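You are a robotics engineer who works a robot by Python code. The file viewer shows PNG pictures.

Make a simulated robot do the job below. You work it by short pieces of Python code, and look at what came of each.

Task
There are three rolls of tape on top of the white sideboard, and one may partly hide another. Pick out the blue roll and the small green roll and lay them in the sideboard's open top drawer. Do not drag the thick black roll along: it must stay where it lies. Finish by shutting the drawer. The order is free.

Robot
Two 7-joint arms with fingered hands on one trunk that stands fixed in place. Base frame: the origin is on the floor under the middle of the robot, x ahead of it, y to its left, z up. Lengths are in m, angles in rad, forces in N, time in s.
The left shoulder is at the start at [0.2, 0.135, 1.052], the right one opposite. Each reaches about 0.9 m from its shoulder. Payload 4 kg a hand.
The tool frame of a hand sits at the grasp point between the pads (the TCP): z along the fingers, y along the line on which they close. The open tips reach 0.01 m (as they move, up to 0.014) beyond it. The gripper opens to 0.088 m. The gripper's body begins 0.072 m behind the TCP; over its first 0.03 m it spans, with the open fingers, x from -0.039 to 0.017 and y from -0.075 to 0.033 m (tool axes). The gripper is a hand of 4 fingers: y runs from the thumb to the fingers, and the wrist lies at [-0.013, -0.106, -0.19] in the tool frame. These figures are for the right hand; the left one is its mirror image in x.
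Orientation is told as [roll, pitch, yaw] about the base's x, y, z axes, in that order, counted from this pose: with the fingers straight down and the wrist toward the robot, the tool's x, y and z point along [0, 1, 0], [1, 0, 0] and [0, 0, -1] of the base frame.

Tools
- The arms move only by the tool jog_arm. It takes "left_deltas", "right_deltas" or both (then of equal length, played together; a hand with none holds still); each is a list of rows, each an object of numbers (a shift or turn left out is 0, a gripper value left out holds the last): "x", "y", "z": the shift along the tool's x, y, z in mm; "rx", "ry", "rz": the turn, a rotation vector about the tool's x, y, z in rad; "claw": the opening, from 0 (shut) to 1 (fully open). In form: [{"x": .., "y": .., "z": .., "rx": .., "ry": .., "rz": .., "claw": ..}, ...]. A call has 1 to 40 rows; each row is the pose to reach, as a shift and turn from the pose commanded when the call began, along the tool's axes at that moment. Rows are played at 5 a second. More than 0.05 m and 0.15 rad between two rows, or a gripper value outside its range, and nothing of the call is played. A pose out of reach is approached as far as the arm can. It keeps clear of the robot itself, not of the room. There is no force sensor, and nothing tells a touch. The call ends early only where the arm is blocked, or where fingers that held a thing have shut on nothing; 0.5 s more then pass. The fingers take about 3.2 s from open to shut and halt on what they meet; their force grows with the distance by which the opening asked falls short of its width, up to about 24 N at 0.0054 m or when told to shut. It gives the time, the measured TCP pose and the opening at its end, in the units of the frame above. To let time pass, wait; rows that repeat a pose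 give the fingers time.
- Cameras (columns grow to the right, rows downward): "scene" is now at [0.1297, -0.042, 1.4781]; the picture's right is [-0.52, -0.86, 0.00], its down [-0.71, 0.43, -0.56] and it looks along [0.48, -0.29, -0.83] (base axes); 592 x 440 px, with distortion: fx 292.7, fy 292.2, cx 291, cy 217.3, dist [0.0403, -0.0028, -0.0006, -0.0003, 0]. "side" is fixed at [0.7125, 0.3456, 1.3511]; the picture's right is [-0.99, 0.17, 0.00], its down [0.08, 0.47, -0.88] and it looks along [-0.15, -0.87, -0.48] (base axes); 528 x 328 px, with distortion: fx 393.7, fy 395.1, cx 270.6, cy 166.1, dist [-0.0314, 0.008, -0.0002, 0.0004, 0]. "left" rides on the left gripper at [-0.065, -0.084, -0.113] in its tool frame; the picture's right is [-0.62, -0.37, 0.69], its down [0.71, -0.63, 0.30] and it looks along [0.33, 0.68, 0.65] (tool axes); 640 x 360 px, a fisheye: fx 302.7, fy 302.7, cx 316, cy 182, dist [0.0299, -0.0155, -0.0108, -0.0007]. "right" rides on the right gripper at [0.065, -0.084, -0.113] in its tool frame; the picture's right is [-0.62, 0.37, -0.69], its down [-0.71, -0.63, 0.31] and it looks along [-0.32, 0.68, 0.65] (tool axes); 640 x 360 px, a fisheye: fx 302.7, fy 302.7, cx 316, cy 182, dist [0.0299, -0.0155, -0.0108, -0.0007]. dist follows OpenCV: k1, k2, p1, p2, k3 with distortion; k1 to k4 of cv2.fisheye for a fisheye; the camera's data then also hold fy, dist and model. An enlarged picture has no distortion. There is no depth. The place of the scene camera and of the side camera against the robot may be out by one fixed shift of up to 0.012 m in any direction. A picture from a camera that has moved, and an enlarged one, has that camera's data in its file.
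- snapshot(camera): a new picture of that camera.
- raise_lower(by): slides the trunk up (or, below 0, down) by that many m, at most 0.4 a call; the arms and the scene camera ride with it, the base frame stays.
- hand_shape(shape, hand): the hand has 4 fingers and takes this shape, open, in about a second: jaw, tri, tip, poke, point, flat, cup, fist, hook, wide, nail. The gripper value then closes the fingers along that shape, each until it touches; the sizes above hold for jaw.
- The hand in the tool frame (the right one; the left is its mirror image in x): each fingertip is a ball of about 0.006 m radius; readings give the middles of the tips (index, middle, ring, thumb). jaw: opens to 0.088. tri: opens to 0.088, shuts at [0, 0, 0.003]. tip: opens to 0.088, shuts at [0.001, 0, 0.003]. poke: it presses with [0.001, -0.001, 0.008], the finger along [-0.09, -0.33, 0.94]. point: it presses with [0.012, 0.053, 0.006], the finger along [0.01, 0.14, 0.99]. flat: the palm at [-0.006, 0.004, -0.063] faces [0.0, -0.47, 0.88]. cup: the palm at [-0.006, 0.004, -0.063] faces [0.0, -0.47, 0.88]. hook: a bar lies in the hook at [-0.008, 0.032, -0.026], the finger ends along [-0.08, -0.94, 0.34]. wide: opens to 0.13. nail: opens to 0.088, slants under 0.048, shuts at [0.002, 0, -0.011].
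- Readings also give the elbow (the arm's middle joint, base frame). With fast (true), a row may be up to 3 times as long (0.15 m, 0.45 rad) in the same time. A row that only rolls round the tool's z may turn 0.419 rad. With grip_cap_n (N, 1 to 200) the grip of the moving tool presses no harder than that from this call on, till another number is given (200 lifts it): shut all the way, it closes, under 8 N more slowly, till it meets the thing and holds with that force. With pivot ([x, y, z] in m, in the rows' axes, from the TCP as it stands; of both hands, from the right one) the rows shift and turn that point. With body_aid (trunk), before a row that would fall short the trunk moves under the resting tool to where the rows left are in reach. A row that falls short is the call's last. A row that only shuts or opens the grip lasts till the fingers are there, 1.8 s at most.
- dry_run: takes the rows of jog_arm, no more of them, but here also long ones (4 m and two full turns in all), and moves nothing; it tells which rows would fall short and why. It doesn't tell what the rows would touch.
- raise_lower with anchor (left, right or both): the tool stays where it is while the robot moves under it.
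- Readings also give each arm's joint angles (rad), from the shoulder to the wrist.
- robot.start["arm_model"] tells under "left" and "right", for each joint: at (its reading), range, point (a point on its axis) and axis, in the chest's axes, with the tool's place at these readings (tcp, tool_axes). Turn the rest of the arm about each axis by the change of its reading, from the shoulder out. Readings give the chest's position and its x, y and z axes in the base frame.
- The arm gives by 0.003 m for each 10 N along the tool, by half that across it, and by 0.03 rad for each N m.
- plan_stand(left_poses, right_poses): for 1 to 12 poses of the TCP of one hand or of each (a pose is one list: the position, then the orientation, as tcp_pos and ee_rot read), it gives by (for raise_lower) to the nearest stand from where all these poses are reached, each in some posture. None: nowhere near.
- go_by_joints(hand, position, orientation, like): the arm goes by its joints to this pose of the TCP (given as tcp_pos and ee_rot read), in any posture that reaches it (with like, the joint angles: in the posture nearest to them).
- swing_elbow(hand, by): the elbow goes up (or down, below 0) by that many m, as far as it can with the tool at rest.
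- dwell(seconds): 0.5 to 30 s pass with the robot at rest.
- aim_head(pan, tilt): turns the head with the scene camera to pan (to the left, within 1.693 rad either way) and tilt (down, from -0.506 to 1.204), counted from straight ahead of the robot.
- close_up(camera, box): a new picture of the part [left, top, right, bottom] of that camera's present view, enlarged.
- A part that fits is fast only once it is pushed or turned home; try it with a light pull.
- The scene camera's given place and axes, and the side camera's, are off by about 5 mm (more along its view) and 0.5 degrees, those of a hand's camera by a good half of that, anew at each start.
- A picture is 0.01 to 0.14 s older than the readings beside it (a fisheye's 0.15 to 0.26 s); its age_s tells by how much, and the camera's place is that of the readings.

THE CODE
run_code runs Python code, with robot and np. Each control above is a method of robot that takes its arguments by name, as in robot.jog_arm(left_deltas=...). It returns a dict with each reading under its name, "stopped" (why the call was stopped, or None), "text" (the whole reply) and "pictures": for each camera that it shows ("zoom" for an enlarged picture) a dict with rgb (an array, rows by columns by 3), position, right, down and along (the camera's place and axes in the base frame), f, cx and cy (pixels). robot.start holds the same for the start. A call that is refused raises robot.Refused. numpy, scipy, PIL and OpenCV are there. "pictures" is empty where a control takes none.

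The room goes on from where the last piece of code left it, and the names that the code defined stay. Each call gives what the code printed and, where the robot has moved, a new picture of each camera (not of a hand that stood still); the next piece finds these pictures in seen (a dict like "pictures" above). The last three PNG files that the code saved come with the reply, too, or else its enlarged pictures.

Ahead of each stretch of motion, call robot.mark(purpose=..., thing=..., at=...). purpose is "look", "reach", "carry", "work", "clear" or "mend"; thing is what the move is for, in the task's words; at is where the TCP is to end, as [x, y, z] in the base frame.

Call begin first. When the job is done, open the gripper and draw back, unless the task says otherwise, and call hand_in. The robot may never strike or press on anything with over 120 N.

Request:
begin()

```text
The code runs in /workdir/runs/start0.
clock: 0.0
left_tcp_pos: [0.5907, -0.0909, 1.0306]
left_ee_rot: [0.003, 0.002, -0.001]
left_opening: 0.0872
left_shape: jaw
left_fingertips: [[-0.0056, 0.0494, 0.0023], [0.0094, 0.0505, 0.0032], [0.0228, 0.0501, -0.0003], [-0.0003, -0.0505, 0.0009]]
left_joint angles: [-0.571, 0.15, 0.082, 2.138, -0.922, 0.489, 1.401]
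left_elbow: [0.2739, 0.0864, 1.4049]
right_tcp_pos: [0.3276, -0.5125, 1.0836]
right_ee_rot: [0.0, 0.002, 0.0]
right_opening: 0.0876
right_shape: jaw
right_fingertips: [[0.0045, 0.049, 0.002], [-0.0089, 0.0496, 0.0031], [-0.0227, 0.0498, -0.0005], [0.0005, -0.0495, 0.0008]]
right_joint angles: [1.491, 0.164, -0.035, 1.927, 0.73, 1.138, -1.871]
right_elbow: [0.2067, -0.2297, 1.401]
trunk travel left (down, up): [-0.507, 0.263]
chest position: [0.2009, -0.0004, 1.0508]
chest axes: [[1.0, 0.0004, -0.001], [-0.0004, 1.0, 0.0004], [0.001, -0.0004, 1.0]]
head pan, tilt: [-0.545, 0.977]
at 0 s; pictures: scene, right, left, side
```

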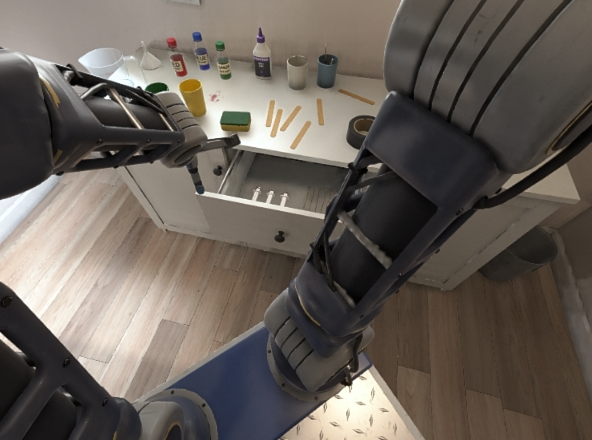

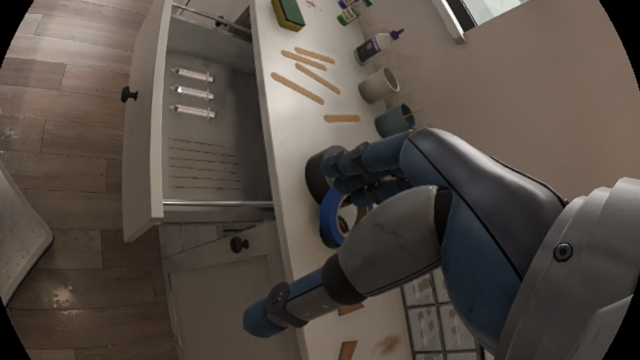

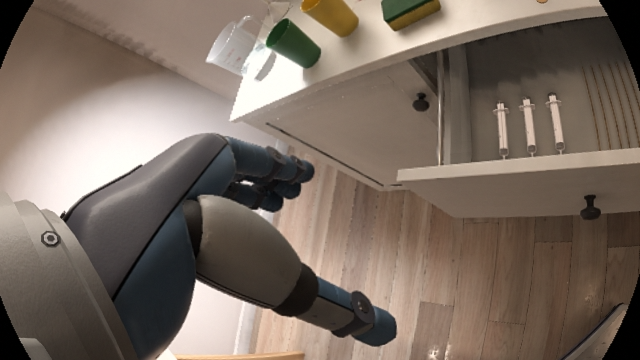

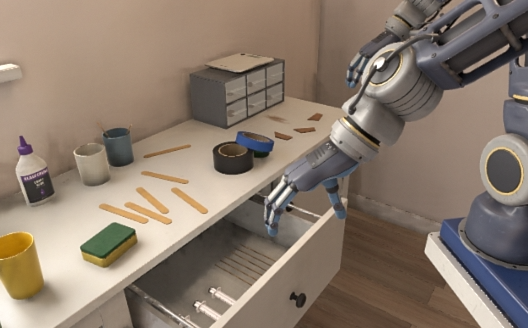

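```python
import json
print({k:(v if k not in('pictures','text') else None) for k,v in robot.start.items()})
for c,p in robot.start['pictures'].items():
    print(c,{k:v for k,v in p.items() if k!='rgb'})
z1=robot.close_up(camera='side',box=[200,115,290,185])
z2=robot.close_up(camera='right',box=[280,130,410,260])
z3=robot.close_up(camera='scene',box=[180,90,400,260])
print({k:v for k,v in z1['pictures']['zoom'].items() if k!='rgb'}, z1['pictures']['zoom']['rgb'].shape)
```

```text
{'stopped': None, 'text': None, 'clock': 0.0, 'left_tcp_pos': [0.5907, -0.0909, 1.0306], 'left_ee_rot': [0.003, 0.002, -0.001], 'left_opening': 0.0872, 'left_shape': 'jaw', 'left_fingertips': [[-0.0056, 0.0494, 0.0023], [0.0094, 0.0505, 0.0032], [0.0228, 0.0501, -0.0003], [-0.0003, -0.0505, 0.0009]], 'left_joint angles': [-0.571, 0.15, 0.082, 2.138, -0.922, 0.489, 1.401], 'left_elbow': [0.2739, 0.0864, 1.4049], 'right_tcp_pos': [0.3276, -0.5125, 1.0836], 'right_ee_rot': [0.0, 0.002, 0.0], 'right_opening': 0.0876, 'right_shape': 'jaw', 'right_fingertips': [[0.0045, 0.049, 0.002], [-0.0089, 0.0496, 0.0031], [-0.0227, 0.0498, -0.0005], [0.0005, -0.0495, 0.0008]], 'right_joint angles': [1.491, 0.164, -0.035, 1.927, 0.73, 1.138, -1.871], 'right_elbow': [0.2067, -0.2297, 1.401], 'trunk travel left (down, up)': [-0.507, 0.263], 'chest position': [0.2009, -0.0004, 1.0508], 'chest axes': [[1.0, 0.0004, -0.001], [-0.0004, 1.0, 0.0004], [0.001, -0.0004, 1.0]], 'head pan, tilt': [-0.545, 0.977], 'pictures': None, 'arm_model': {'left': {'at': [-0.56985, 0.15027, 0.08238, 2.13855, -0.92241, 0.48922, 1.40185], 'range': [[-2.16421, 2.16421], [-1.46608, 2.05949], [-2.56563, 2.56563], [0.03491, 2.56563], [-2.86234, 2.86234], [-2.00713, 2.00713], [-3.00197, 3.00197]], 'point': [[-0.0009, 0.1354, -0.1496], [-0.0011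, 0.1355, 0.0004], [0.0124, 0.1268, 0.1073], [0.073, 0.0842, 0.3513], [0.1534, 0.0224, 0.3121], [0.2827, -0.0784, 0.1694], [0.3249, -0.0784, 0.1135]], 'axis': [[-0.001, 0.0004, 1.0], [0.5395, 0.842, 0.0002], [-0.1251, 0.0804, -0.9889], [0.6062, 0.7952, -0.012], [-0.5949, 0.4635, 0.6567], [0.7868, 0.1686, 0.5938], [-0.6024, 0.0003, 0.7982]], 'slides': [False, False, False, False, False, False, False], 'tcp': [0.3888, -0.091, -0.0203], 'tool_axes': [[-0.0003, 1.0, -0.0006], [1.0, 0.0003, 0.0008], [0.0008, -0.0006, -1.0]]}, 'right': {'at': [1.48981, 0.16389, -0.03421, 1.92684, 0.73042, 1.13778, -1.87099], 'range': [[-2.16421, 2.16421], [-1.46608, 2.05949], [-2.56563, 2.56563], [0.03491, 2.56563], [-2.86234, 2.86234], [-2.00713, 2.00713], [-3.00197, 3.00197]], 'point': [[-0.0009, -0.1346, -0.1495], [-0.0011, -0.1345, 0.0005], [0.0002, -0.1521, 0.1072], [0.005, -0.2295, 0.3501], [0.0099, -0.3365, 0.3315], [0.0184, -0.525, 0.2236], [0.0605, -0.525, 0.1678]], 'axis': [[0.001, -0.0004, -1.0], [0.9967, 0.0808, 0.001], [0.0122, -0.1621, 0.9867], [0.9989, 0.0472, -0.0046], [0.0387, -0.8673, -0.4963], [0.7623, -0.2955, 0.5758], [0.6026, -0.0003, -0.798]], 'slides': [False, False, False, False, False, False, False], 'tcp': [0.1245, -0.5125, 0.0339], 'tool_axes': [[0.0, 1.0, -0.0004], [1.0, 0.0, 0.001], [0.001, -0.0004, -1.0]]}}}
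scene {'position': array([ 0.1297, -0.042 ,  1.4781]), 'right': array([-5.183e-01, -8.552e-01,  2.000e-04]), 'down': array([-0.7098,  0.4301, -0.5579]), 'along': array([ 0.477 , -0.2893, -0.8299]), 'f': 292.7, 'cx': 291.0, 'cy': 217.3, 'fy': 292.2, 'dist': array([ 0.0403, -0.0028, -0.0006, -0.0003,  0.    ]), 'model': 'radial', 'age_s': 0.045}
right {'position': array([ 0.2425, -0.4477,  1.1975]), 'right': array([ 0.3681, -0.6213,  0.6917]), 'down': array([-0.6304, -0.7136, -0.3056]), 'along': array([ 0.6835, -0.3236, -0.6544]), 'f': 302.7, 'cx': 316.0, 'cy': 182.0, 'fy': 302.7, 'dist': array([ 0.0299, -0.0155, -0.0108, -0.0007]), 'model': 'fisheye', 'age_s': 0.211}
left {'position': array([ 0.5067, -0.1565,  1.1417]), 'right': array([-0.3695, -0.62  , -0.6921]), 'down': array([-0.6313,  0.714 , -0.3026]), 'along': array([ 0.6818,  0.3251, -0.6553]), 'f': 302.7, 'cx': 316.0, 'cy': 182.0, 'fy': 302.7, 'dist': array([ 0.0299, -0.0155, -0.0108, -0.0007]), 'model': 'fisheye', 'age_s': 0.178}
side {'position': array([0.7125, 0.3456, 1.3511]), 'right': array([-0.9852,  0.1712,  0.    ]), 'down': array([ 0.0817,  0.4703, -0.8787]), 'along': array([-0.1504, -0.8657, -0.4774]), 'f': 393.7, 'cx': 270.6, 'cy': 166.1, 'fy': 395.1, 'dist': array([-0.0314,  0.008 , -0.0002,  0.0004,  0.    ]), 'model': 'radial', 'age_s': 0.088}
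{'position': array([0.7125, 0.3456, 1.3511]), 'right': array([-0.9852,  0.1712,  0.    ]), 'down': array([ 0.0817,  0.4703, -0.8787]), 'along': array([-0.1504, -0.8657, -0.4774]), 'f': 1849.6, 'cx': 384.5, 'cy': 239.5, 'age_s': 0.088} (328, 528, 3)
at 0 s; pictures: 002_zoom.png, 003_zoom.png, 004_zoom.png
```

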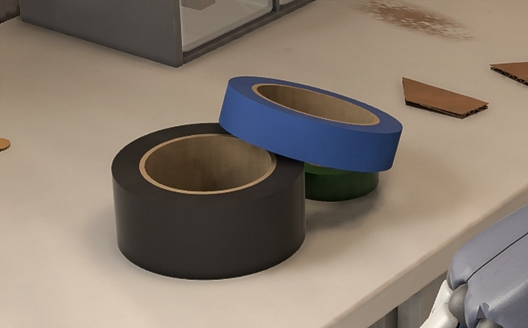

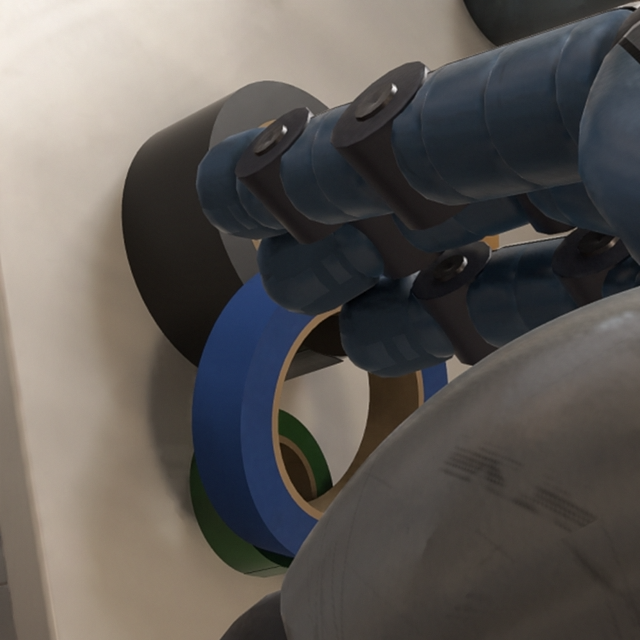

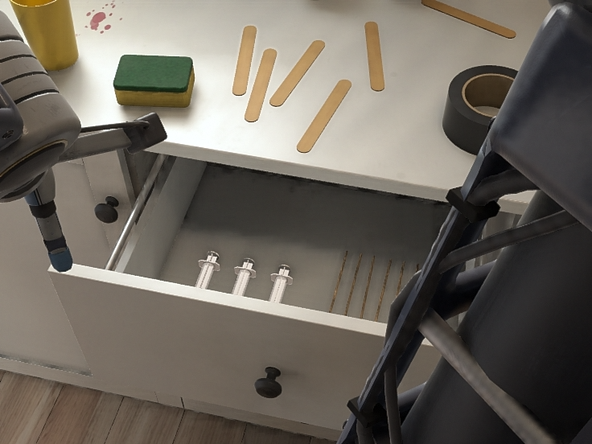

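```python
import cv2
from PIL import Image, ImageDraw
from scipy.spatial.transform import Rotation as Rot
from scipy.optimize import least_squares
def ray(p,u,v):
    m=p.get('model')
    K=np.array([[p['f'],0,p['cx']],[0,p.get('fy',p['f']),p['cy']],[0,0,1.]])
    pt=np.array([[[u,v]]],float)
    if m=='fisheye': x,y=cv2.fisheye.undistortPoints(pt,K,np.array(p['dist'],float))[0,0]
    elif m=='radial': x,y=cv2.undistortPoints(pt,K,np.array(p['dist'],float))[0,0]
    else: x,y=(u-p['cx'])/p['f'],(v-p['cy'])/p.get('fy',p['f'])
    d=np.array(p['right'])*x+np.array(p['down'])*y+np.array(p['along'])
    return np.array(p['position'],float),d/np.linalg.norm(d)
def proj(p,P):
    P=np.atleast_2d(np.array(P,float))-np.array(p['position'])
    C=np.stack([P@np.array(p['right']),P@np.array(p['down']),P@np.array(p['along'])],1)
    m=p.get('model')
    K=np.array([[p['f'],0,p['cx']],[0,p.get('fy',p['f']),p['cy']],[0,0,1.]])
    if m=='fisheye': return cv2.fisheye.projectPoints(C[None],np.zeros(3),np.zeros(3),K,np.array(p['dist'],float))[0][0]
    if m=='radial': return cv2.projectPoints(C,np.zeros(3),np.zeros(3),K,np.array(p['dist'],float))[0][:,0]
    return np.stack([C[:,0]/C[:,2]*K[0,0]+K[0,2],C[:,1]/C[:,2]*K[1,1]+K[1,2]],1)
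def onz(p,u,v,z):
    o,d=ray(p,u,v); return o+d*(z-o[2])/d[2]
def tri(*obs):
    A=np.zeros((3,3));b=np.zeros(3);R=[]
    for p,u,v in obs:
        o,d=ray(p,u,v);M=np.eye(3)-np.outer(d,d);A+=M;b+=M@o;R.append((o,M))
    X=np.linalg.solve(A,b)
    return X.round(4),[round(float(np.linalg.norm(M@(X-o))),4) for o,M in R]
def zoom(cam,box):
    return robot.close_up(camera=cam,box=box)['pictures']['zoom']
def save(p,name,s=2,grid=0,pts=None):
    im=Image.fromarray(p['rgb']); im=im.resize((int(im.width*s),int(im.height*s)),Image.LANCZOS)
    d=ImageDraw.Draw(im)
    if pts is not None:
        for u,v in pts:
            x,y=(u+.5)*s-.5,(v+.5)*s-.5
            d.ellipse([x-1.5,y-1.5,x+1.5,y+1.5],fill=(255,0,0))
    im.save(name)
P0=robot.start['pictures']
Zs=z1['pictures']['zoom'];Zr=z2['pictures']['zoom'];Zc=z3['pictures']['zoom']
Zs2=zoom('side',[80,130,370,328]); Zr2=zoom('right',[100,0,380,260]); Zl2=zoom('left',[370,0,640,240])
save(Zs2,'a.png',2);save(Zr2,'b.png',2);save(Zl2,'c.png',2)
print(Zs2['rgb'].shape,Zr2['rgb'].shape,Zl2['rgb'].shape)
```

```text
(328, 528, 3) (640, 640, 3) (640, 640, 3)
at 0 s; pictures: a.png, b.png, c.png
```

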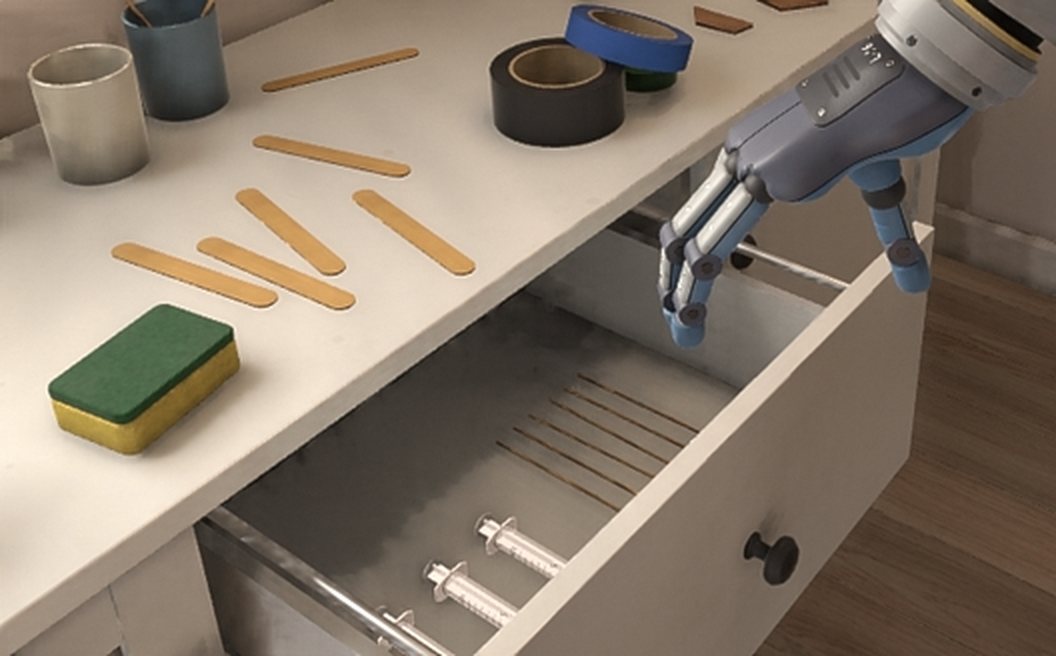

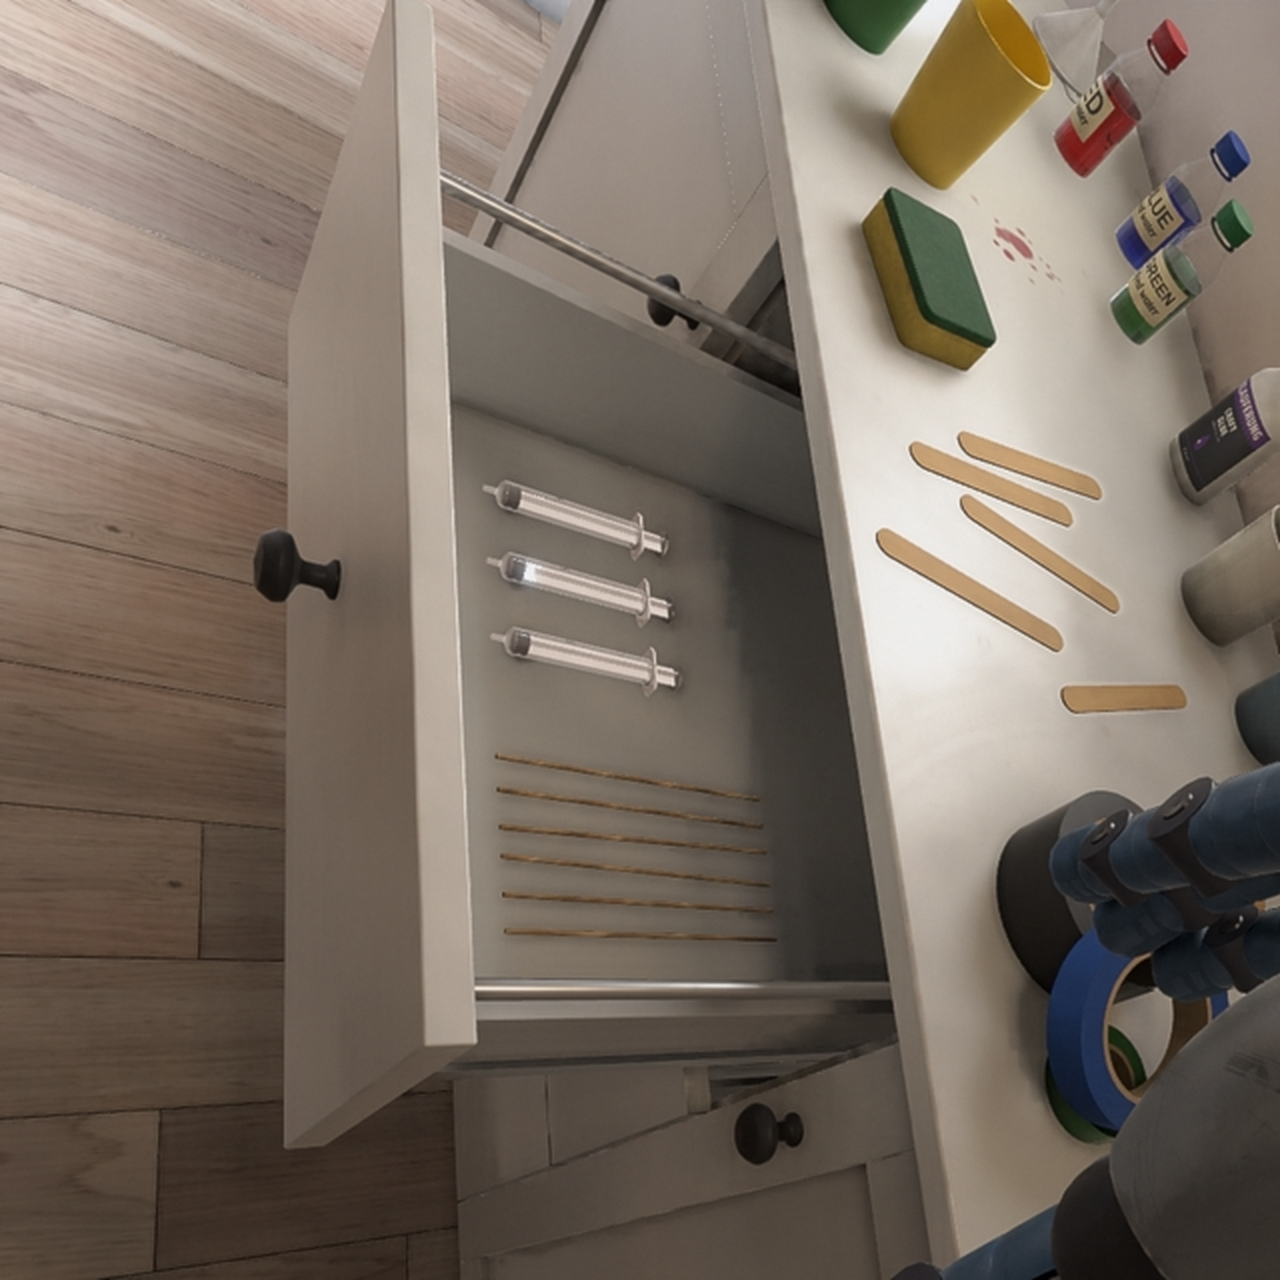

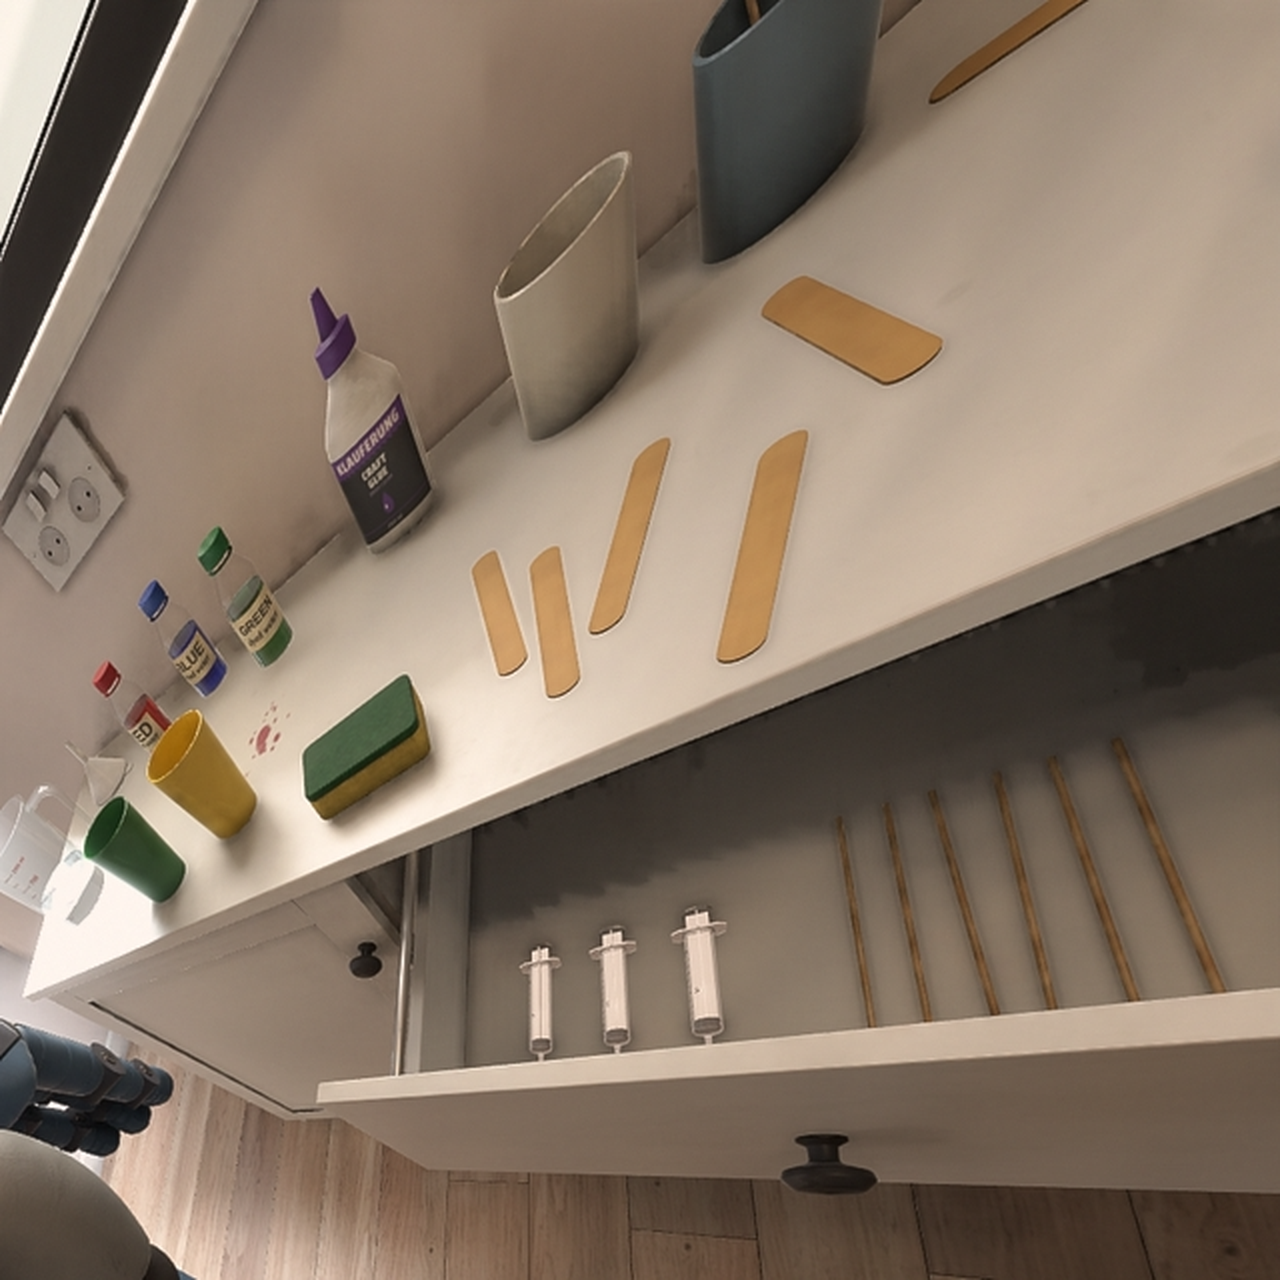

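```python
def h(p,u,v,s=2): return (p,(u+.5)/s-.5,(v+.5)/s-.5)
pts={
'A1':[h(Zs2,356,193),h(Zr2,1061,646),h(Zl2,795,433),h(Zc,347,81,1)],
'A2':[h(Zs2,472,272),h(Zr2,879,535),h(Zl2,733,661),h(Zc,301,151,1)],
'B1':[h(Zs2,254,140),h(Zr2,1186,697),h(Zl2,777,288),h(Zc,371,22,1)],
'B2':[h(Zs2,410,172),h(Zr2,1062,699),h(Zl2,922,371),h(Zc,378,90,1)],
'C1':[h(Zs2,112,248),h(Zr2,1101,493),h(Zl2,481,556),h(Zc,250,26,1)],
'C2':[h(Zs2,276,301),h(Zr2,959,439),h(Zl2,515,671),h(Zc,239,95,1)],
'knob':[h(Zs2,781,560),h(Zr2,275,566),h(Zl2,829,1178),h(Zc,268,387,1)],
'knobbase':[h(Zs2,752,545),h(Zr2,335,580),h(Zl2,822,1139),h(Zc,272,372,1)],
'sk1':[h(Zs2,497,442),h(Zr2,758,799),h(Zl2,839,818),h(Zc,347,250,1)],
'sk6':[h(Zs2,580,375),h(Zr2,776,940),h(Zl2,1117,739)],
'sy3':[h(Zs2,482,523),h(Zr2,680,679),h(Zl2,696,909),h(Zc,286,266,1)],
'sy2':[h(Zs2,431,570),h(Zr2,672,610),h(Zl2,611,929),h(Zc,249,260,1)],
'sy1':[h(Zr2,666,546),h(Zl2,540,947),h(Zc,214,253,1)],
'frontL_out':[h(Zl2,318,1102),h(Zc,48,270,1)],
'frontR_out':[h(Zs2,933,229),h(Zr2,425,1046)],
'frontR_in':[h(Zs2,918,224),h(Zr2,476,1043)],
'railR':[h(Zs2,846,287),h(Zr2,476,990)],
'railL':[h(Zl2,400,1074),h(Zr2,442,182),h(Zc,109,269,1)],
}
for k,o in pts.items(): print(k,*tri(*o), tri(*[x for x in o if x[0] is Zr2 or x[0] is Zl2]) if sum([x[0] is Zr2 or x[0] is Zl2 for x in o])==2 else '')
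```

```text
A1 [ 0.8159 -0.5433  0.8228] [0.0029, 0.0069, 0.0055, 0.0097] (array([ 0.8145, -0.5481,  0.8266]), [0.0015, 0.0015])
A2 [ 0.7336 -0.4193  0.8243] [0.0051, 0.0081, 0.003, 0.0079] (array([ 0.7381, -0.4251,  0.8244]), [0.002, 0.002])
B1 [ 0.9043 -0.6408  0.8254] [0.0044, 0.0081, 0.0044, 0.0093] (array([ 0.9096, -0.649 ,  0.8261]), [0.0008, 0.0008])
B2 [ 0.7762 -0.5638  0.825 ] [0.0035, 0.0075, 0.0021, 0.0078] (array([ 0.7793, -0.5701,  0.8249]), [0.0022, 0.0022])
C1 [ 0.9876 -0.4932  0.8236] [0.0032, 0.0079, 0.0047, 0.0112] (array([ 0.9934, -0.5006,  0.8238]), [0.0005, 0.0005])
C2 [ 0.8638 -0.405   0.8252] [0.0032, 0.0072, 0.0035, 0.0087] (array([ 0.8662, -0.41  ,  0.8268]), [0.002, 0.002])
knob [ 0.543  -0.2568  0.6769] [0.003, 0.0049, 0.0055, 0.0079] (array([ 0.543 , -0.2614,  0.6835]), [0.0007, 0.0007])
knobbase [ 0.5596 -0.2728  0.6767] [0.0032, 0.0061, 0.0055, 0.0092] (array([ 0.5599, -0.2776,  0.6832]), [0.0012, 0.0012])
sk1 [ 0.7269 -0.4971  0.5949] [0.0039, 0.0063, 0.004, 0.008] (array([ 0.7281, -0.5017,  0.597 ]), [0.0013, 0.0013])
sk6 [ 0.6505 -0.5765  0.5948] [0.0071, 0.005, 0.0022] (array([ 0.6534, -0.5788,  0.5957]), [0.0014, 0.0014])
sy3 [ 0.7433 -0.4005  0.6025] [0.0047, 0.0065, 0.0046, 0.0082] (array([ 0.7452, -0.4051,  0.605 ]), [0.0011, 0.0011])
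sy2 [ 0.7822 -0.3607  0.602 ] [0.0046, 0.0066, 0.0053, 0.009] (array([ 0.7832, -0.3655,  0.606 ]), [0.001, 0.001])
sy1 [ 0.828  -0.3241  0.5941] [0.0051, 0.0053, 0.008] (array([ 0.8218, -0.3271,  0.6046]), [0.0019, 0.0019])
frontL_out [ 0.7798 -0.085   0.7493] [0.0024, 0.0024] 
frontR_out [ 0.3769 -0.4608  0.7933] [0.005, 0.005] 
frontR_in [ 0.3873 -0.4711  0.7937] [0.0069, 0.0069] 
railR [ 0.4349 -0.4649  0.7369] [0.0034, 0.0034] 
railL [ 0.7435 -0.149   0.7464] [0.0024, 0.0023, 0.0038] (array([ 0.7403, -0.1505,  0.7475]), [0.001, 0.001])
at 0 s; pictures: none, as the robot has not moved
```

```python
def camname(p):
    for n in P0:
        if np.allclose(p['position'],P0[n]['position'],atol=0.003): return n
def adj(p,c):
    q=dict(p);R=Rot.from_rotvec(c[3:]).as_matrix()
    q['position']=np.array(p['position'])+c[:3]
    for k in('right','down','along'): q[k]=R@np.array(p[k])
    return q
names=['scene','side','left','right']
keys=[k for k in pts if not k.startswith('front')]
X0=np.array([tri(*pts[k])[0] for k in keys])
def res(x):
    C=x[:24].reshape(4,6);X=x[24:].reshape(-1,3);r=[]
    for k,Xi in zip(keys,X):
        for p,u,v in pts[k]:
            q=adj(p,C[names.index(camname(p))])
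            r+=list((proj(q,Xi)[0]-[u,v])/1.0)
    sig=np.array([[.009]*3+[.009]*3,[.009]*3+[.009]*3,[.003]*3+[.006]*3,[.003]*3+[.006]*3])
    return np.r_[r,(C/sig).ravel()]
s=least_squares(res,np.r_[np.zeros(24),X0.ravel()],loss='soft_l1')
CC=dict(zip(names,s.x[:24].reshape(4,6)))
for n in names: print(n,CC[n].round(4))
XX=dict(zip(keys,s.x[24:].reshape(-1,3)))
for k in keys: print(k,XX[k].round(4))
print(np.abs(s.fun).max(),np.std(s.fun))
Zs3=zoom('side',[203,122,291,177]); Zr3=zoom('right',[295,140,385,255])
save(Zs3,'a.png',2.5);save(Zr3,'b.png',2)
Zc3=zoom('scene',[310,95,410,170]);save(Zc3,'c.png',2)
```

```text
scene [-0.0007 -0.0065  0.0016 -0.0034 -0.0031 -0.0045]
side [ 0.0005 -0.0015  0.0006 -0.0048 -0.002   0.0003]
left [ 0.0004  0.0008  0.001  -0.0003  0.002  -0.0018]
right [-0.0003 -0.     -0.0013  0.0011  0.0014  0.0036]
A1 [ 0.8133 -0.5464  0.8267]
A2 [ 0.7342 -0.4228  0.8257]
B1 [ 0.904  -0.6445  0.8279]
B2 [ 0.7763 -0.5672  0.8266]
C1 [ 0.9868 -0.4968  0.826 ]
C2 [ 0.8628 -0.4081  0.8278]
knob [ 0.5418 -0.2602  0.6814]
knobbase [ 0.5586 -0.2764  0.6812]
sk1 [ 0.7255 -0.4998  0.5992]
sk6 [ 0.6501 -0.5756  0.5986]
sy3 [ 0.7418 -0.4034  0.6068]
sy2 [ 0.7804 -0.3637  0.6063]
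sy1 [ 0.8185 -0.3258  0.6065]
railR [ 0.4268 -0.4618  0.746 ]
railL [ 0.7346 -0.1532  0.7535]
9.507625262009867 1.3166569785797548
at 0 s; pictures: a.png, b.png, c.png
```

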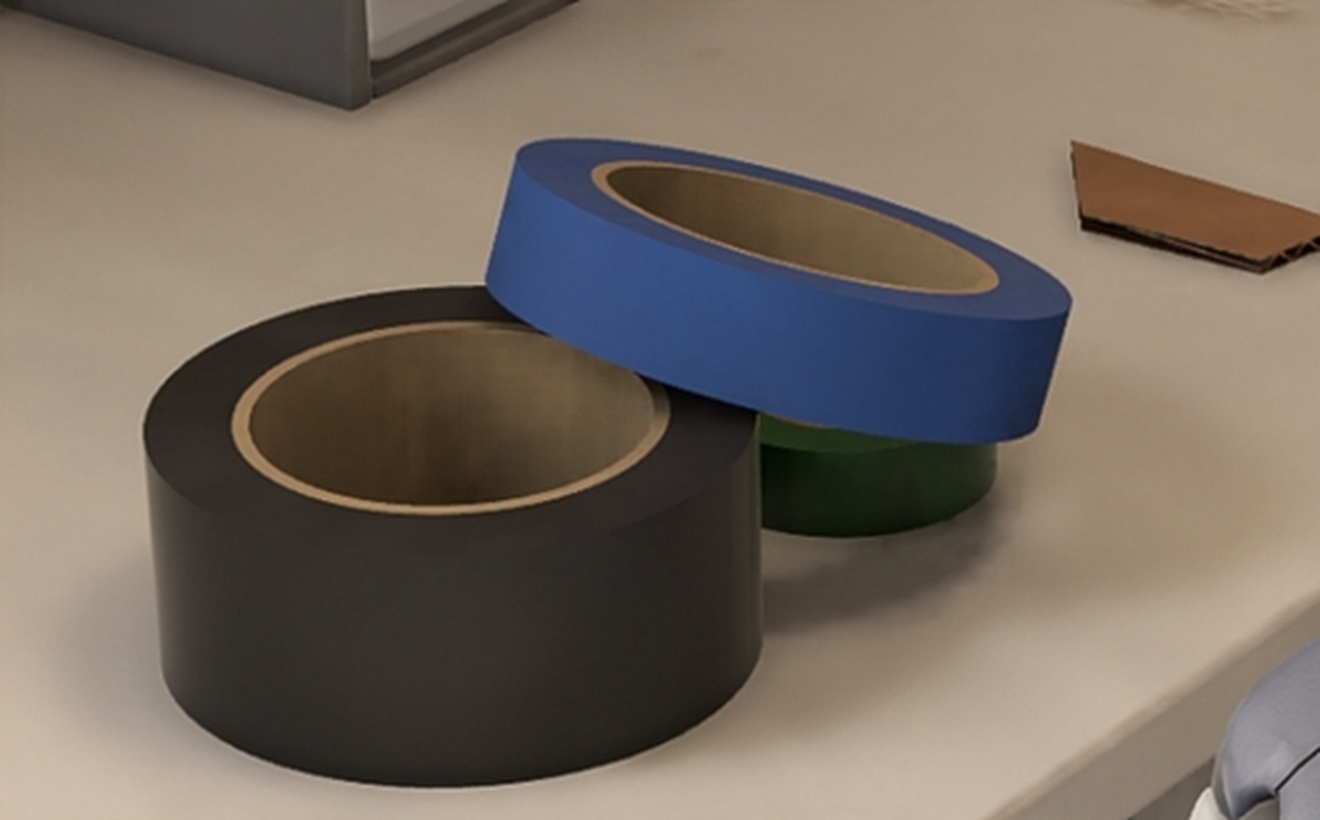

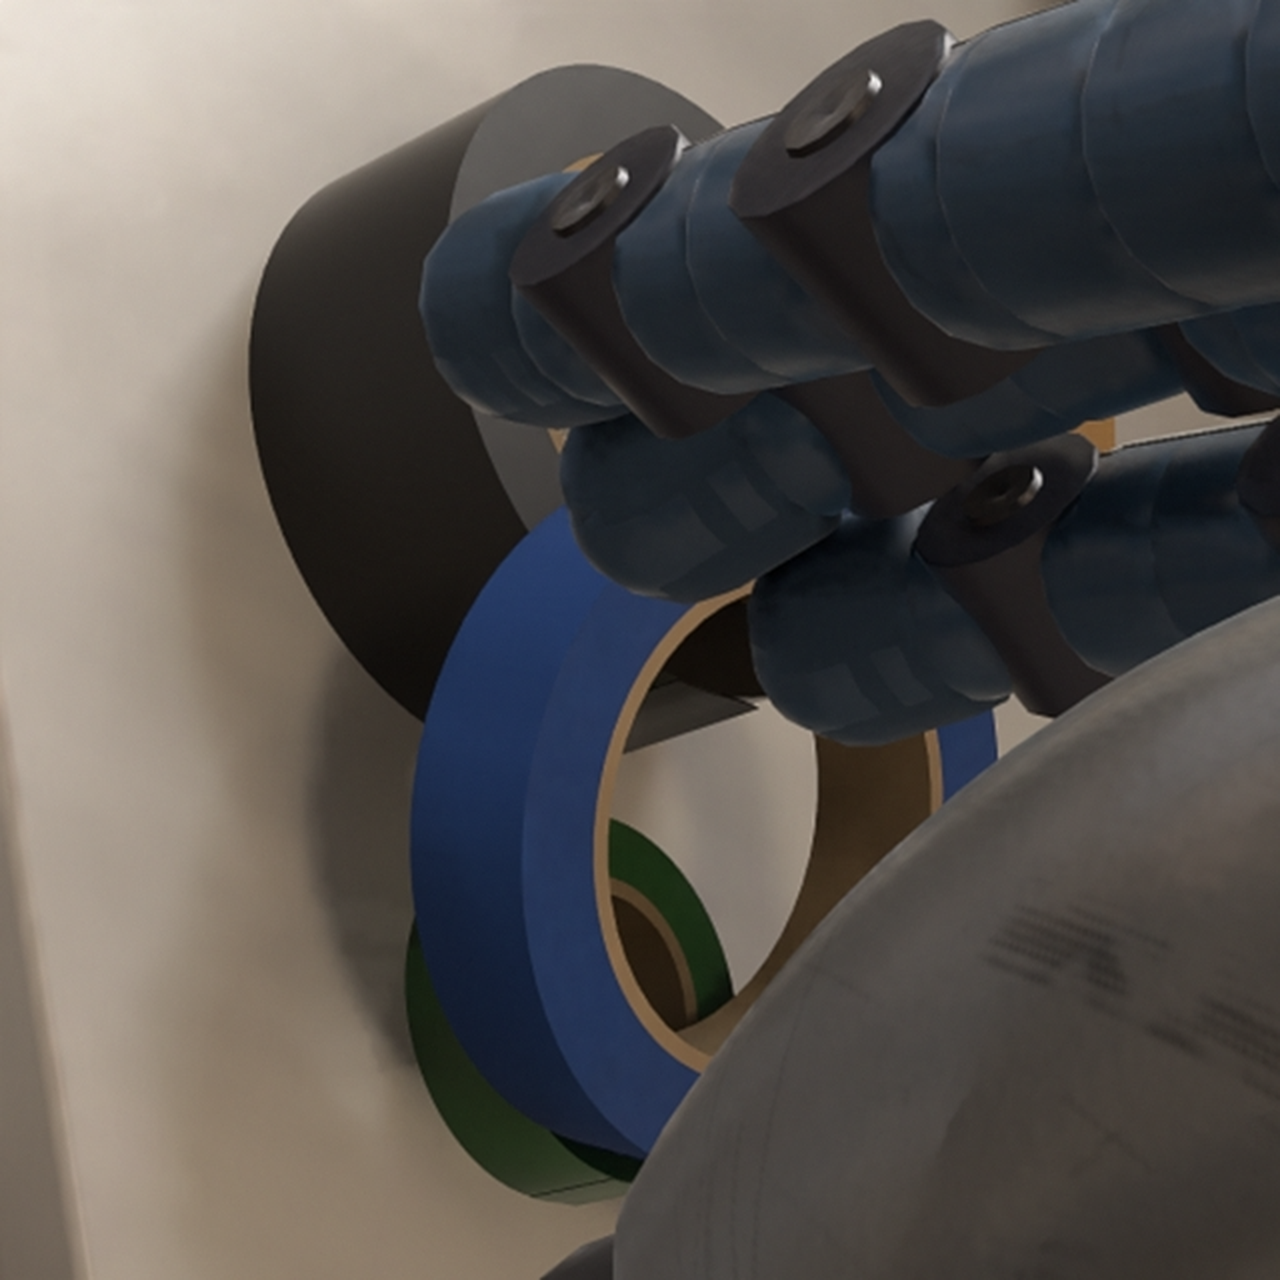

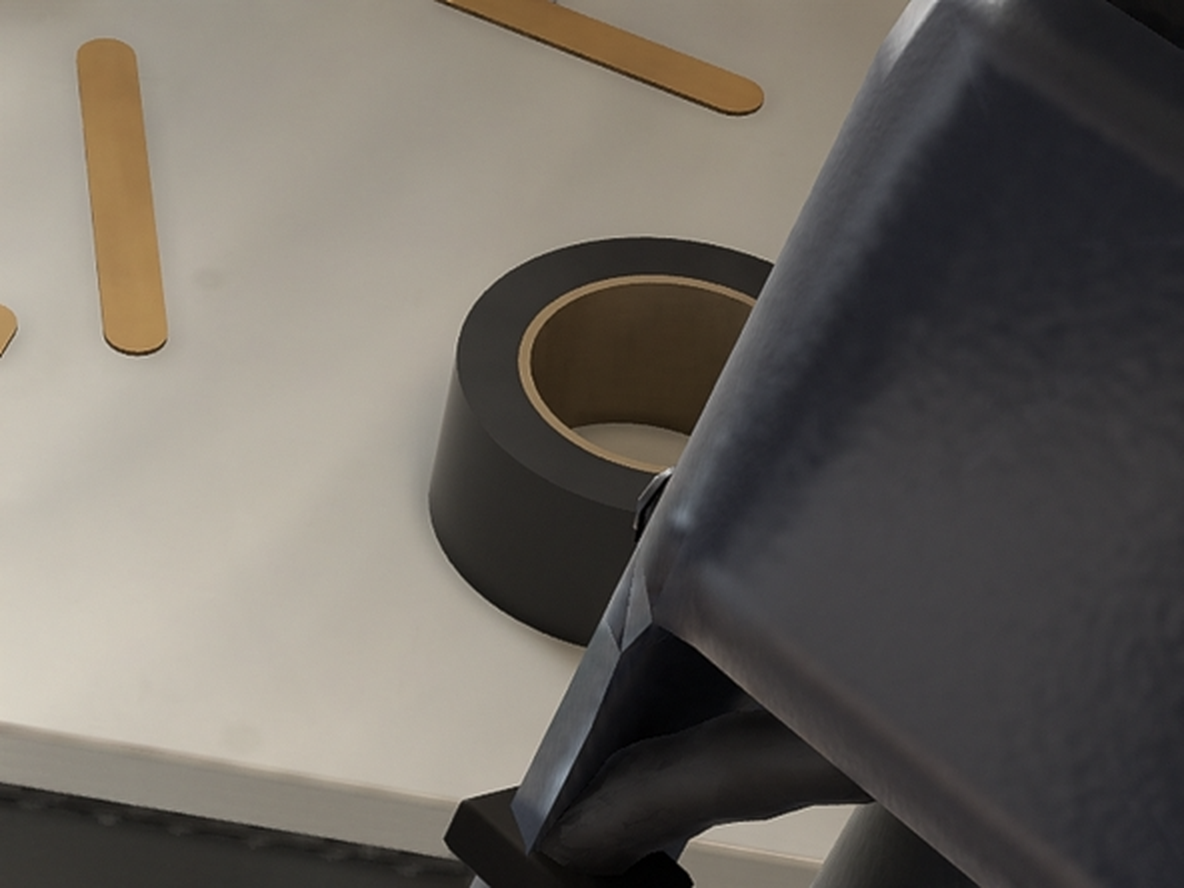

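```python
def A(p): return adj(p,CC[camname(p)])
ZT=0.8255
def circ(c,n,r,N=720):
    n=np.array(n)/np.linalg.norm(n);a=np.cross(n,[1,0,0]);a/=np.linalg.norm(a);b=np.cross(n,a)
    t=np.linspace(0,2*np.pi,N,endpoint=False)
    return np.array(c)+r*(np.outer(np.cos(t),a)+np.outer(np.sin(t),b))
def cdist(p,s,uv,c,n,r):
    Q=proj(p,circ(c,n,r,360));uv=(np.array(uv,float)+.5)/s-.5
    Q2=np.roll(Q,-1,0);D=Q2-Q;out=[]
    for w in uv:
        t=np.clip(((w-Q)*D).sum(1)/(D*D).sum(1),0,1);out.append(np.linalg.norm(Q+D*t[:,None]-w,axis=1).min())
    return out
S,Rr,Cc=A(Zs3),A(Zr3),A(Zc3)
blk=[(S,2.5,'to',[(143,430),(175,368),(260,318),(380,290),(470,285),(175,490),(260,535),(400,556),(600,535)]),
(S,2.5,'ti',[(232,428),(280,360),(380,327),(480,320),(671,408),(620,470),(530,505),(430,516),(300,495)]),
(S,2.5,'bo',[(175,700),(260,760),(440,787),(600,765),(720,708),(758,660)]),
(Rr,2,'bo',[(249,370),(262,265),(270,520),(330,635),(410,712)]),
(Rr,2,'to',[(450,215),(480,120),(585,64),(700,105),(470,420),(525,525)]),
(Cc,2,'to',[(456,355),(490,285),(640,237),(760,258),(490,435),(600,500)]),
(Cc,2,'ti',[(519,358),(560,298),(650,275),(750,296),(560,433),(650,471)]),
(Cc,2,'bo',[(429,505),(460,572),(520,618),(585,645)])]
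blu=[(S,2.5,'to',[(517,155),(540,142),(590,138),(700,148),(850,183),(980,232),(1055,278),(1072,303),(1040,319),(960,321),(850,304),(700,260),(580,205)]),
(S,2.5,'ti',[(590,175),(640,160),(750,172),(880,208),(970,250),(999,280),(950,294),(850,281),(720,248),(630,207)]),
(S,2.5,'bo',[(487,285),(540,331),(640,377),(760,412),(880,437),(970,444),(1030,433)]),
(Rr,2,'bo',[(560,510),(480,595),(430,710),(411,830),(425,970),(475,1070),(540,1127)]),
(Rr,2,'to',[(600,595),(545,705),(522,850),(540,1000),(590,1100),(640,1153),(997,750)]),
(Rr,2,'ti',[(690,606),(630,685),(594,830),(610,975),(660,1047),(700,1072),(942,780)])]
grn=[(S,2.5,'bo',[(765,528),(840,537),(920,528),(975,505),(996,478)]),
(S,2.5,'to',[(765,443),(830,451),(900,447)]),
(Rr,2,'bo',[(413,920),(405,990),(425,1090),(470,1160),(530,1196)]),
(Rr,2,'to',[(615,820),(670,858),(712,925),(733,990),(560,1138),(620,1178)]),
(Rr,2,'ti',[(615,878),(660,910),(688,965),(697,1015)])]
def rollres(obs,cb,n,ro,ri,hh):
    n=np.array(n)/np.linalg.norm(n);r=[]
    for p,s,k,uv in obs:
        r+=cdist(p,s,uv,np.array(cb)+(n*hh if k[0]=='t' else 0),n,ro if k[1]=='o' else ri)
    return np.array(r)
f=least_squares(lambda x:rollres(blk,x[:3],[0,0,1],*x[3:]),[.63,-.64,ZT,.055,.04,.048],loss='soft_l1',x_scale=.01);print('black',f.x.round(4),f.fun.mean());BK=f.x
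f=least_squares(lambda x:rollres(blu,x[:3],[x[6],x[7],1],*x[3:6]),[.57,-.67,.865,.055,.04,.024,-.2,-.2],loss='soft_l1',x_scale=.01);print('blue',f.x.round(4),f.fun.mean());BL=f.x
f=least_squares(lambda x:rollres(grn,x[:3],[0,0,1],*x[3:]),[.55,-.69,ZT,.03,.02,.019],loss='soft_l1',x_scale=.01);print('green',f.x.round(4),f.fun.mean());GR=f.x
R2,L2,S2,C1=A(Zr2),A(Zl2),A(Zs2),A(Zc)
def oz(p,u,v,z,s=2): return onz(*h(p,u,v,s),z).round(4)
print('top edge');E=[]
for p,u,v,s in[(R2,762,0,2),(R2,828,400,2),(R2,885,780,2),(R2,955,1230,2),(L2,1280,462,2),(L2,600,738,2),(L2,25,993,2),(S2,0,626,2),(S2,500,270,2)]:
    E.append(oz(p,u,v,ZT,s));print(E[-1])
```

```text
black [ 0.6499 -0.6471  0.826   0.0565  0.0407  0.0476] 1.2423852195313434
blue [ 0.5864 -0.6878  0.8632  0.0539  0.0397  0.0251 -0.3114 -0.1703] 1.3924448613084959
green [ 0.5702 -0.7077  0.8254  0.0304  0.0202  0.0193] 1.3190397406309866
top edge
[ 0.9962 -0.1262  0.8255]
[ 0.7782 -0.3505  0.8255]
[ 0.6108 -0.5173  0.8255]
[ 0.454  -0.6757  0.8255]
[ 0.6277 -0.497   0.8255]
[ 0.7653 -0.3738  0.8255]
[1.2626 0.13   0.8255]
[ 0.9719 -0.1559  0.8255]
[ 0.7115 -0.4221  0.8255]
at 0 s; pictures: none, as the robot has not moved
```

```python
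th=np.radians(45.1);U=np.array([np.cos(th),np.sin(th),0]);D=np.array([np.sin(th),-np.cos(th),0]);Zv=np.array([0,0,1.])
def ud(P): P=np.array(P);return np.stack([P@U,P@D,P@Zv],-1).round(4)
def W(u,d,z): return u*U+d*D+z*Zv
def ond(p,u,v,dd,s=2):
    o,r=ray(*h(p,u,v,s));return ud(o+r*(dd-o@D)/(r@D))
print('edge',ud(E))
for k in XX: print(k,ud(XX[k]))
print('black',ud(BK[:3]),'blue',ud(BL[:3]),'green',ud(GR[:3]))
print('frontR_out',ud(tri(h(S2,933,229),h(R2,425,1046))[0]),'in',ud(tri(h(S2,918,224),h(R2,476,1043))[0]))
print('frontL_out',ud(tri(h(L2,318,1102),h(C1,48,270,1))[0]))
print('front bottom R',ud(tri(h(S2,908,458),h(R2,284,1146))[0]))
for nm,(p,u,v) in dict(Rout=(R2,425,1046),Rout2=(R2,392,10),Rbot=(R2,284,1146),Lout=(L2,318,1102),Lout2=(L2,1280,1043),Lbot=(L2,428,1168)).items(): print(nm,ond(p,u,v,0.590))
for nm,(p,u,v) in dict(Rin=(R2,476,1043),Rin2=(R2,432,10),Lin=(L2,320,1082),Lin2=(L2,1280,989)).items(): print(nm,ond(p,u,v,0.608))
for u,v in[(496,756),(505,931),(483,489),(490,637),(452,402),(820,535)]: print(ud(oz(R2,u,v,0.599)))
def rect(p,z,ur,dr,sc=2000):
    us=np.arange(ur[1],ur[0],-1/sc);ds=np.arange(dr[1],dr[0],-1/sc)
    uu,dd=np.meshgrid(us,ds);P=uu[...,None]*U+dd[...,None]*D+z*Zv
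    q=proj(p,P.reshape(-1,3)).reshape(*uu.shape,2).astype(np.float32)
    im=cv2.remap(p['rgb'],q[...,0],q[...,1],cv2.INTER_CUBIC).copy()
    for u in np.arange(np.ceil(ur[0]/.05)*.05,ur[1],.05):
        x=int((ur[1]-u)*sc);cv2.line(im,(x,0),(x,im.shape[0]),(0,255,255),1);cv2.putText(im,'%.2f'%u,(x+2,12),0,.4,(255,255,0))
    for d in np.arange(np.ceil(dr[0]/.05)*.05,dr[1],.05):
        y=int((dr[1]-d)*sc);cv2.line(im,(0,y),(im.shape[1],y),(0,255,255),1);cv2.putText(im,'%.2f'%d,(2,y-2),0,.4,(255,255,0))
    return im
Image.fromarray(rect(R2,0.599,(-.08,.48),(.55,1.0))).save('a.png')
def rollpts(x,n):
    n=np.array(n)/np.linalg.norm(n)
    return np.vstack([circ(x[:3],n,x[3],60),circ(x[:3]+n*x[5],n,x[3],60),circ(x[:3]+n*x[5],n,x[4],60)])
allp=np.vstack([rollpts(BK,[0,0,1]),rollpts(GR,[0,0,1]),rollpts(BL,[BL[6],BL[7],1])])
save(Zs3,'b.png',2.5,pts=proj(S,allp));save(Zr3,'c.png',1.5,pts=proj(Rr,allp))
```

```text
edge [[ 0.6138  0.7947  0.8255]
 [ 0.301   0.7986  0.8255]
 [ 0.0647  0.7978  0.8255]
 [-0.1582  0.7985  0.8255]
 [ 0.091   0.7954  0.8255]
 [ 0.2754  0.8059  0.8255]
 [ 0.9833  0.8026  0.8255]
 [ 0.5756  0.7985  0.8255]
 [ 0.2032  0.8019  0.8255]]
A1 [0.1871 0.9617 0.8267]
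A2 [0.2188 0.8185 0.8257]
B1 [0.1816 1.0953 0.8279]
B2 [0.1462 0.9503 0.8266]
C1 [0.3447 1.0497 0.826 ]
C2 [0.32   0.8993 0.8278]
knob [0.1982 0.5674 0.6814]
knobbase [0.1985 0.5908 0.6812]
sk1 [0.158  0.8667 0.5992]
sk6 [0.0512 0.8668 0.5986]
sy3 [0.2379 0.8102 0.6068]
sy2 [0.2932 0.8095 0.6063]
sy1 [0.347  0.8097 0.6065]
railR [-0.0258  0.6283  0.746 ]
railL [0.41   0.6285 0.7535]
black [3.000e-04 9.171e-01 8.260e-01] blue [-0.0733  0.9008  0.8632] green [-0.0988  0.9035  0.8254]
frontR_out [-0.0607  0.5927  0.7975] in [-0.0606  0.6073  0.7979]
frontL_out [0.4627 0.5966 0.7909]
front bottom R [-0.0592  0.5922  0.5622]
Rout [-0.0639  0.59    0.8145]
Rout2 [0.4364 0.59   0.8028]
Rbot [-0.0617  0.59    0.5826]
Lout [0.4512 0.59   0.8089]
Lout2 [0.1167 0.59   0.7992]
Lbot [0.4517 0.59   0.5796]
Rin [-0.0619  0.608   0.8075]
Rin2 [0.4568 0.608  0.8003]
Lin [0.4539 0.608  0.8048]
Lin2 [0.114  0.608  0.8001]
[0.1592 0.6896 0.599 ]
[0.0485 0.6902 0.599 ]
[0.3504 0.6893 0.599 ]
[0.2408 0.6894 0.599 ]
[0.411  0.6727 0.599 ]
[0.4174 0.9572 0.599 ]
at 0 s; pictures: a.png, b.png, c.png
```

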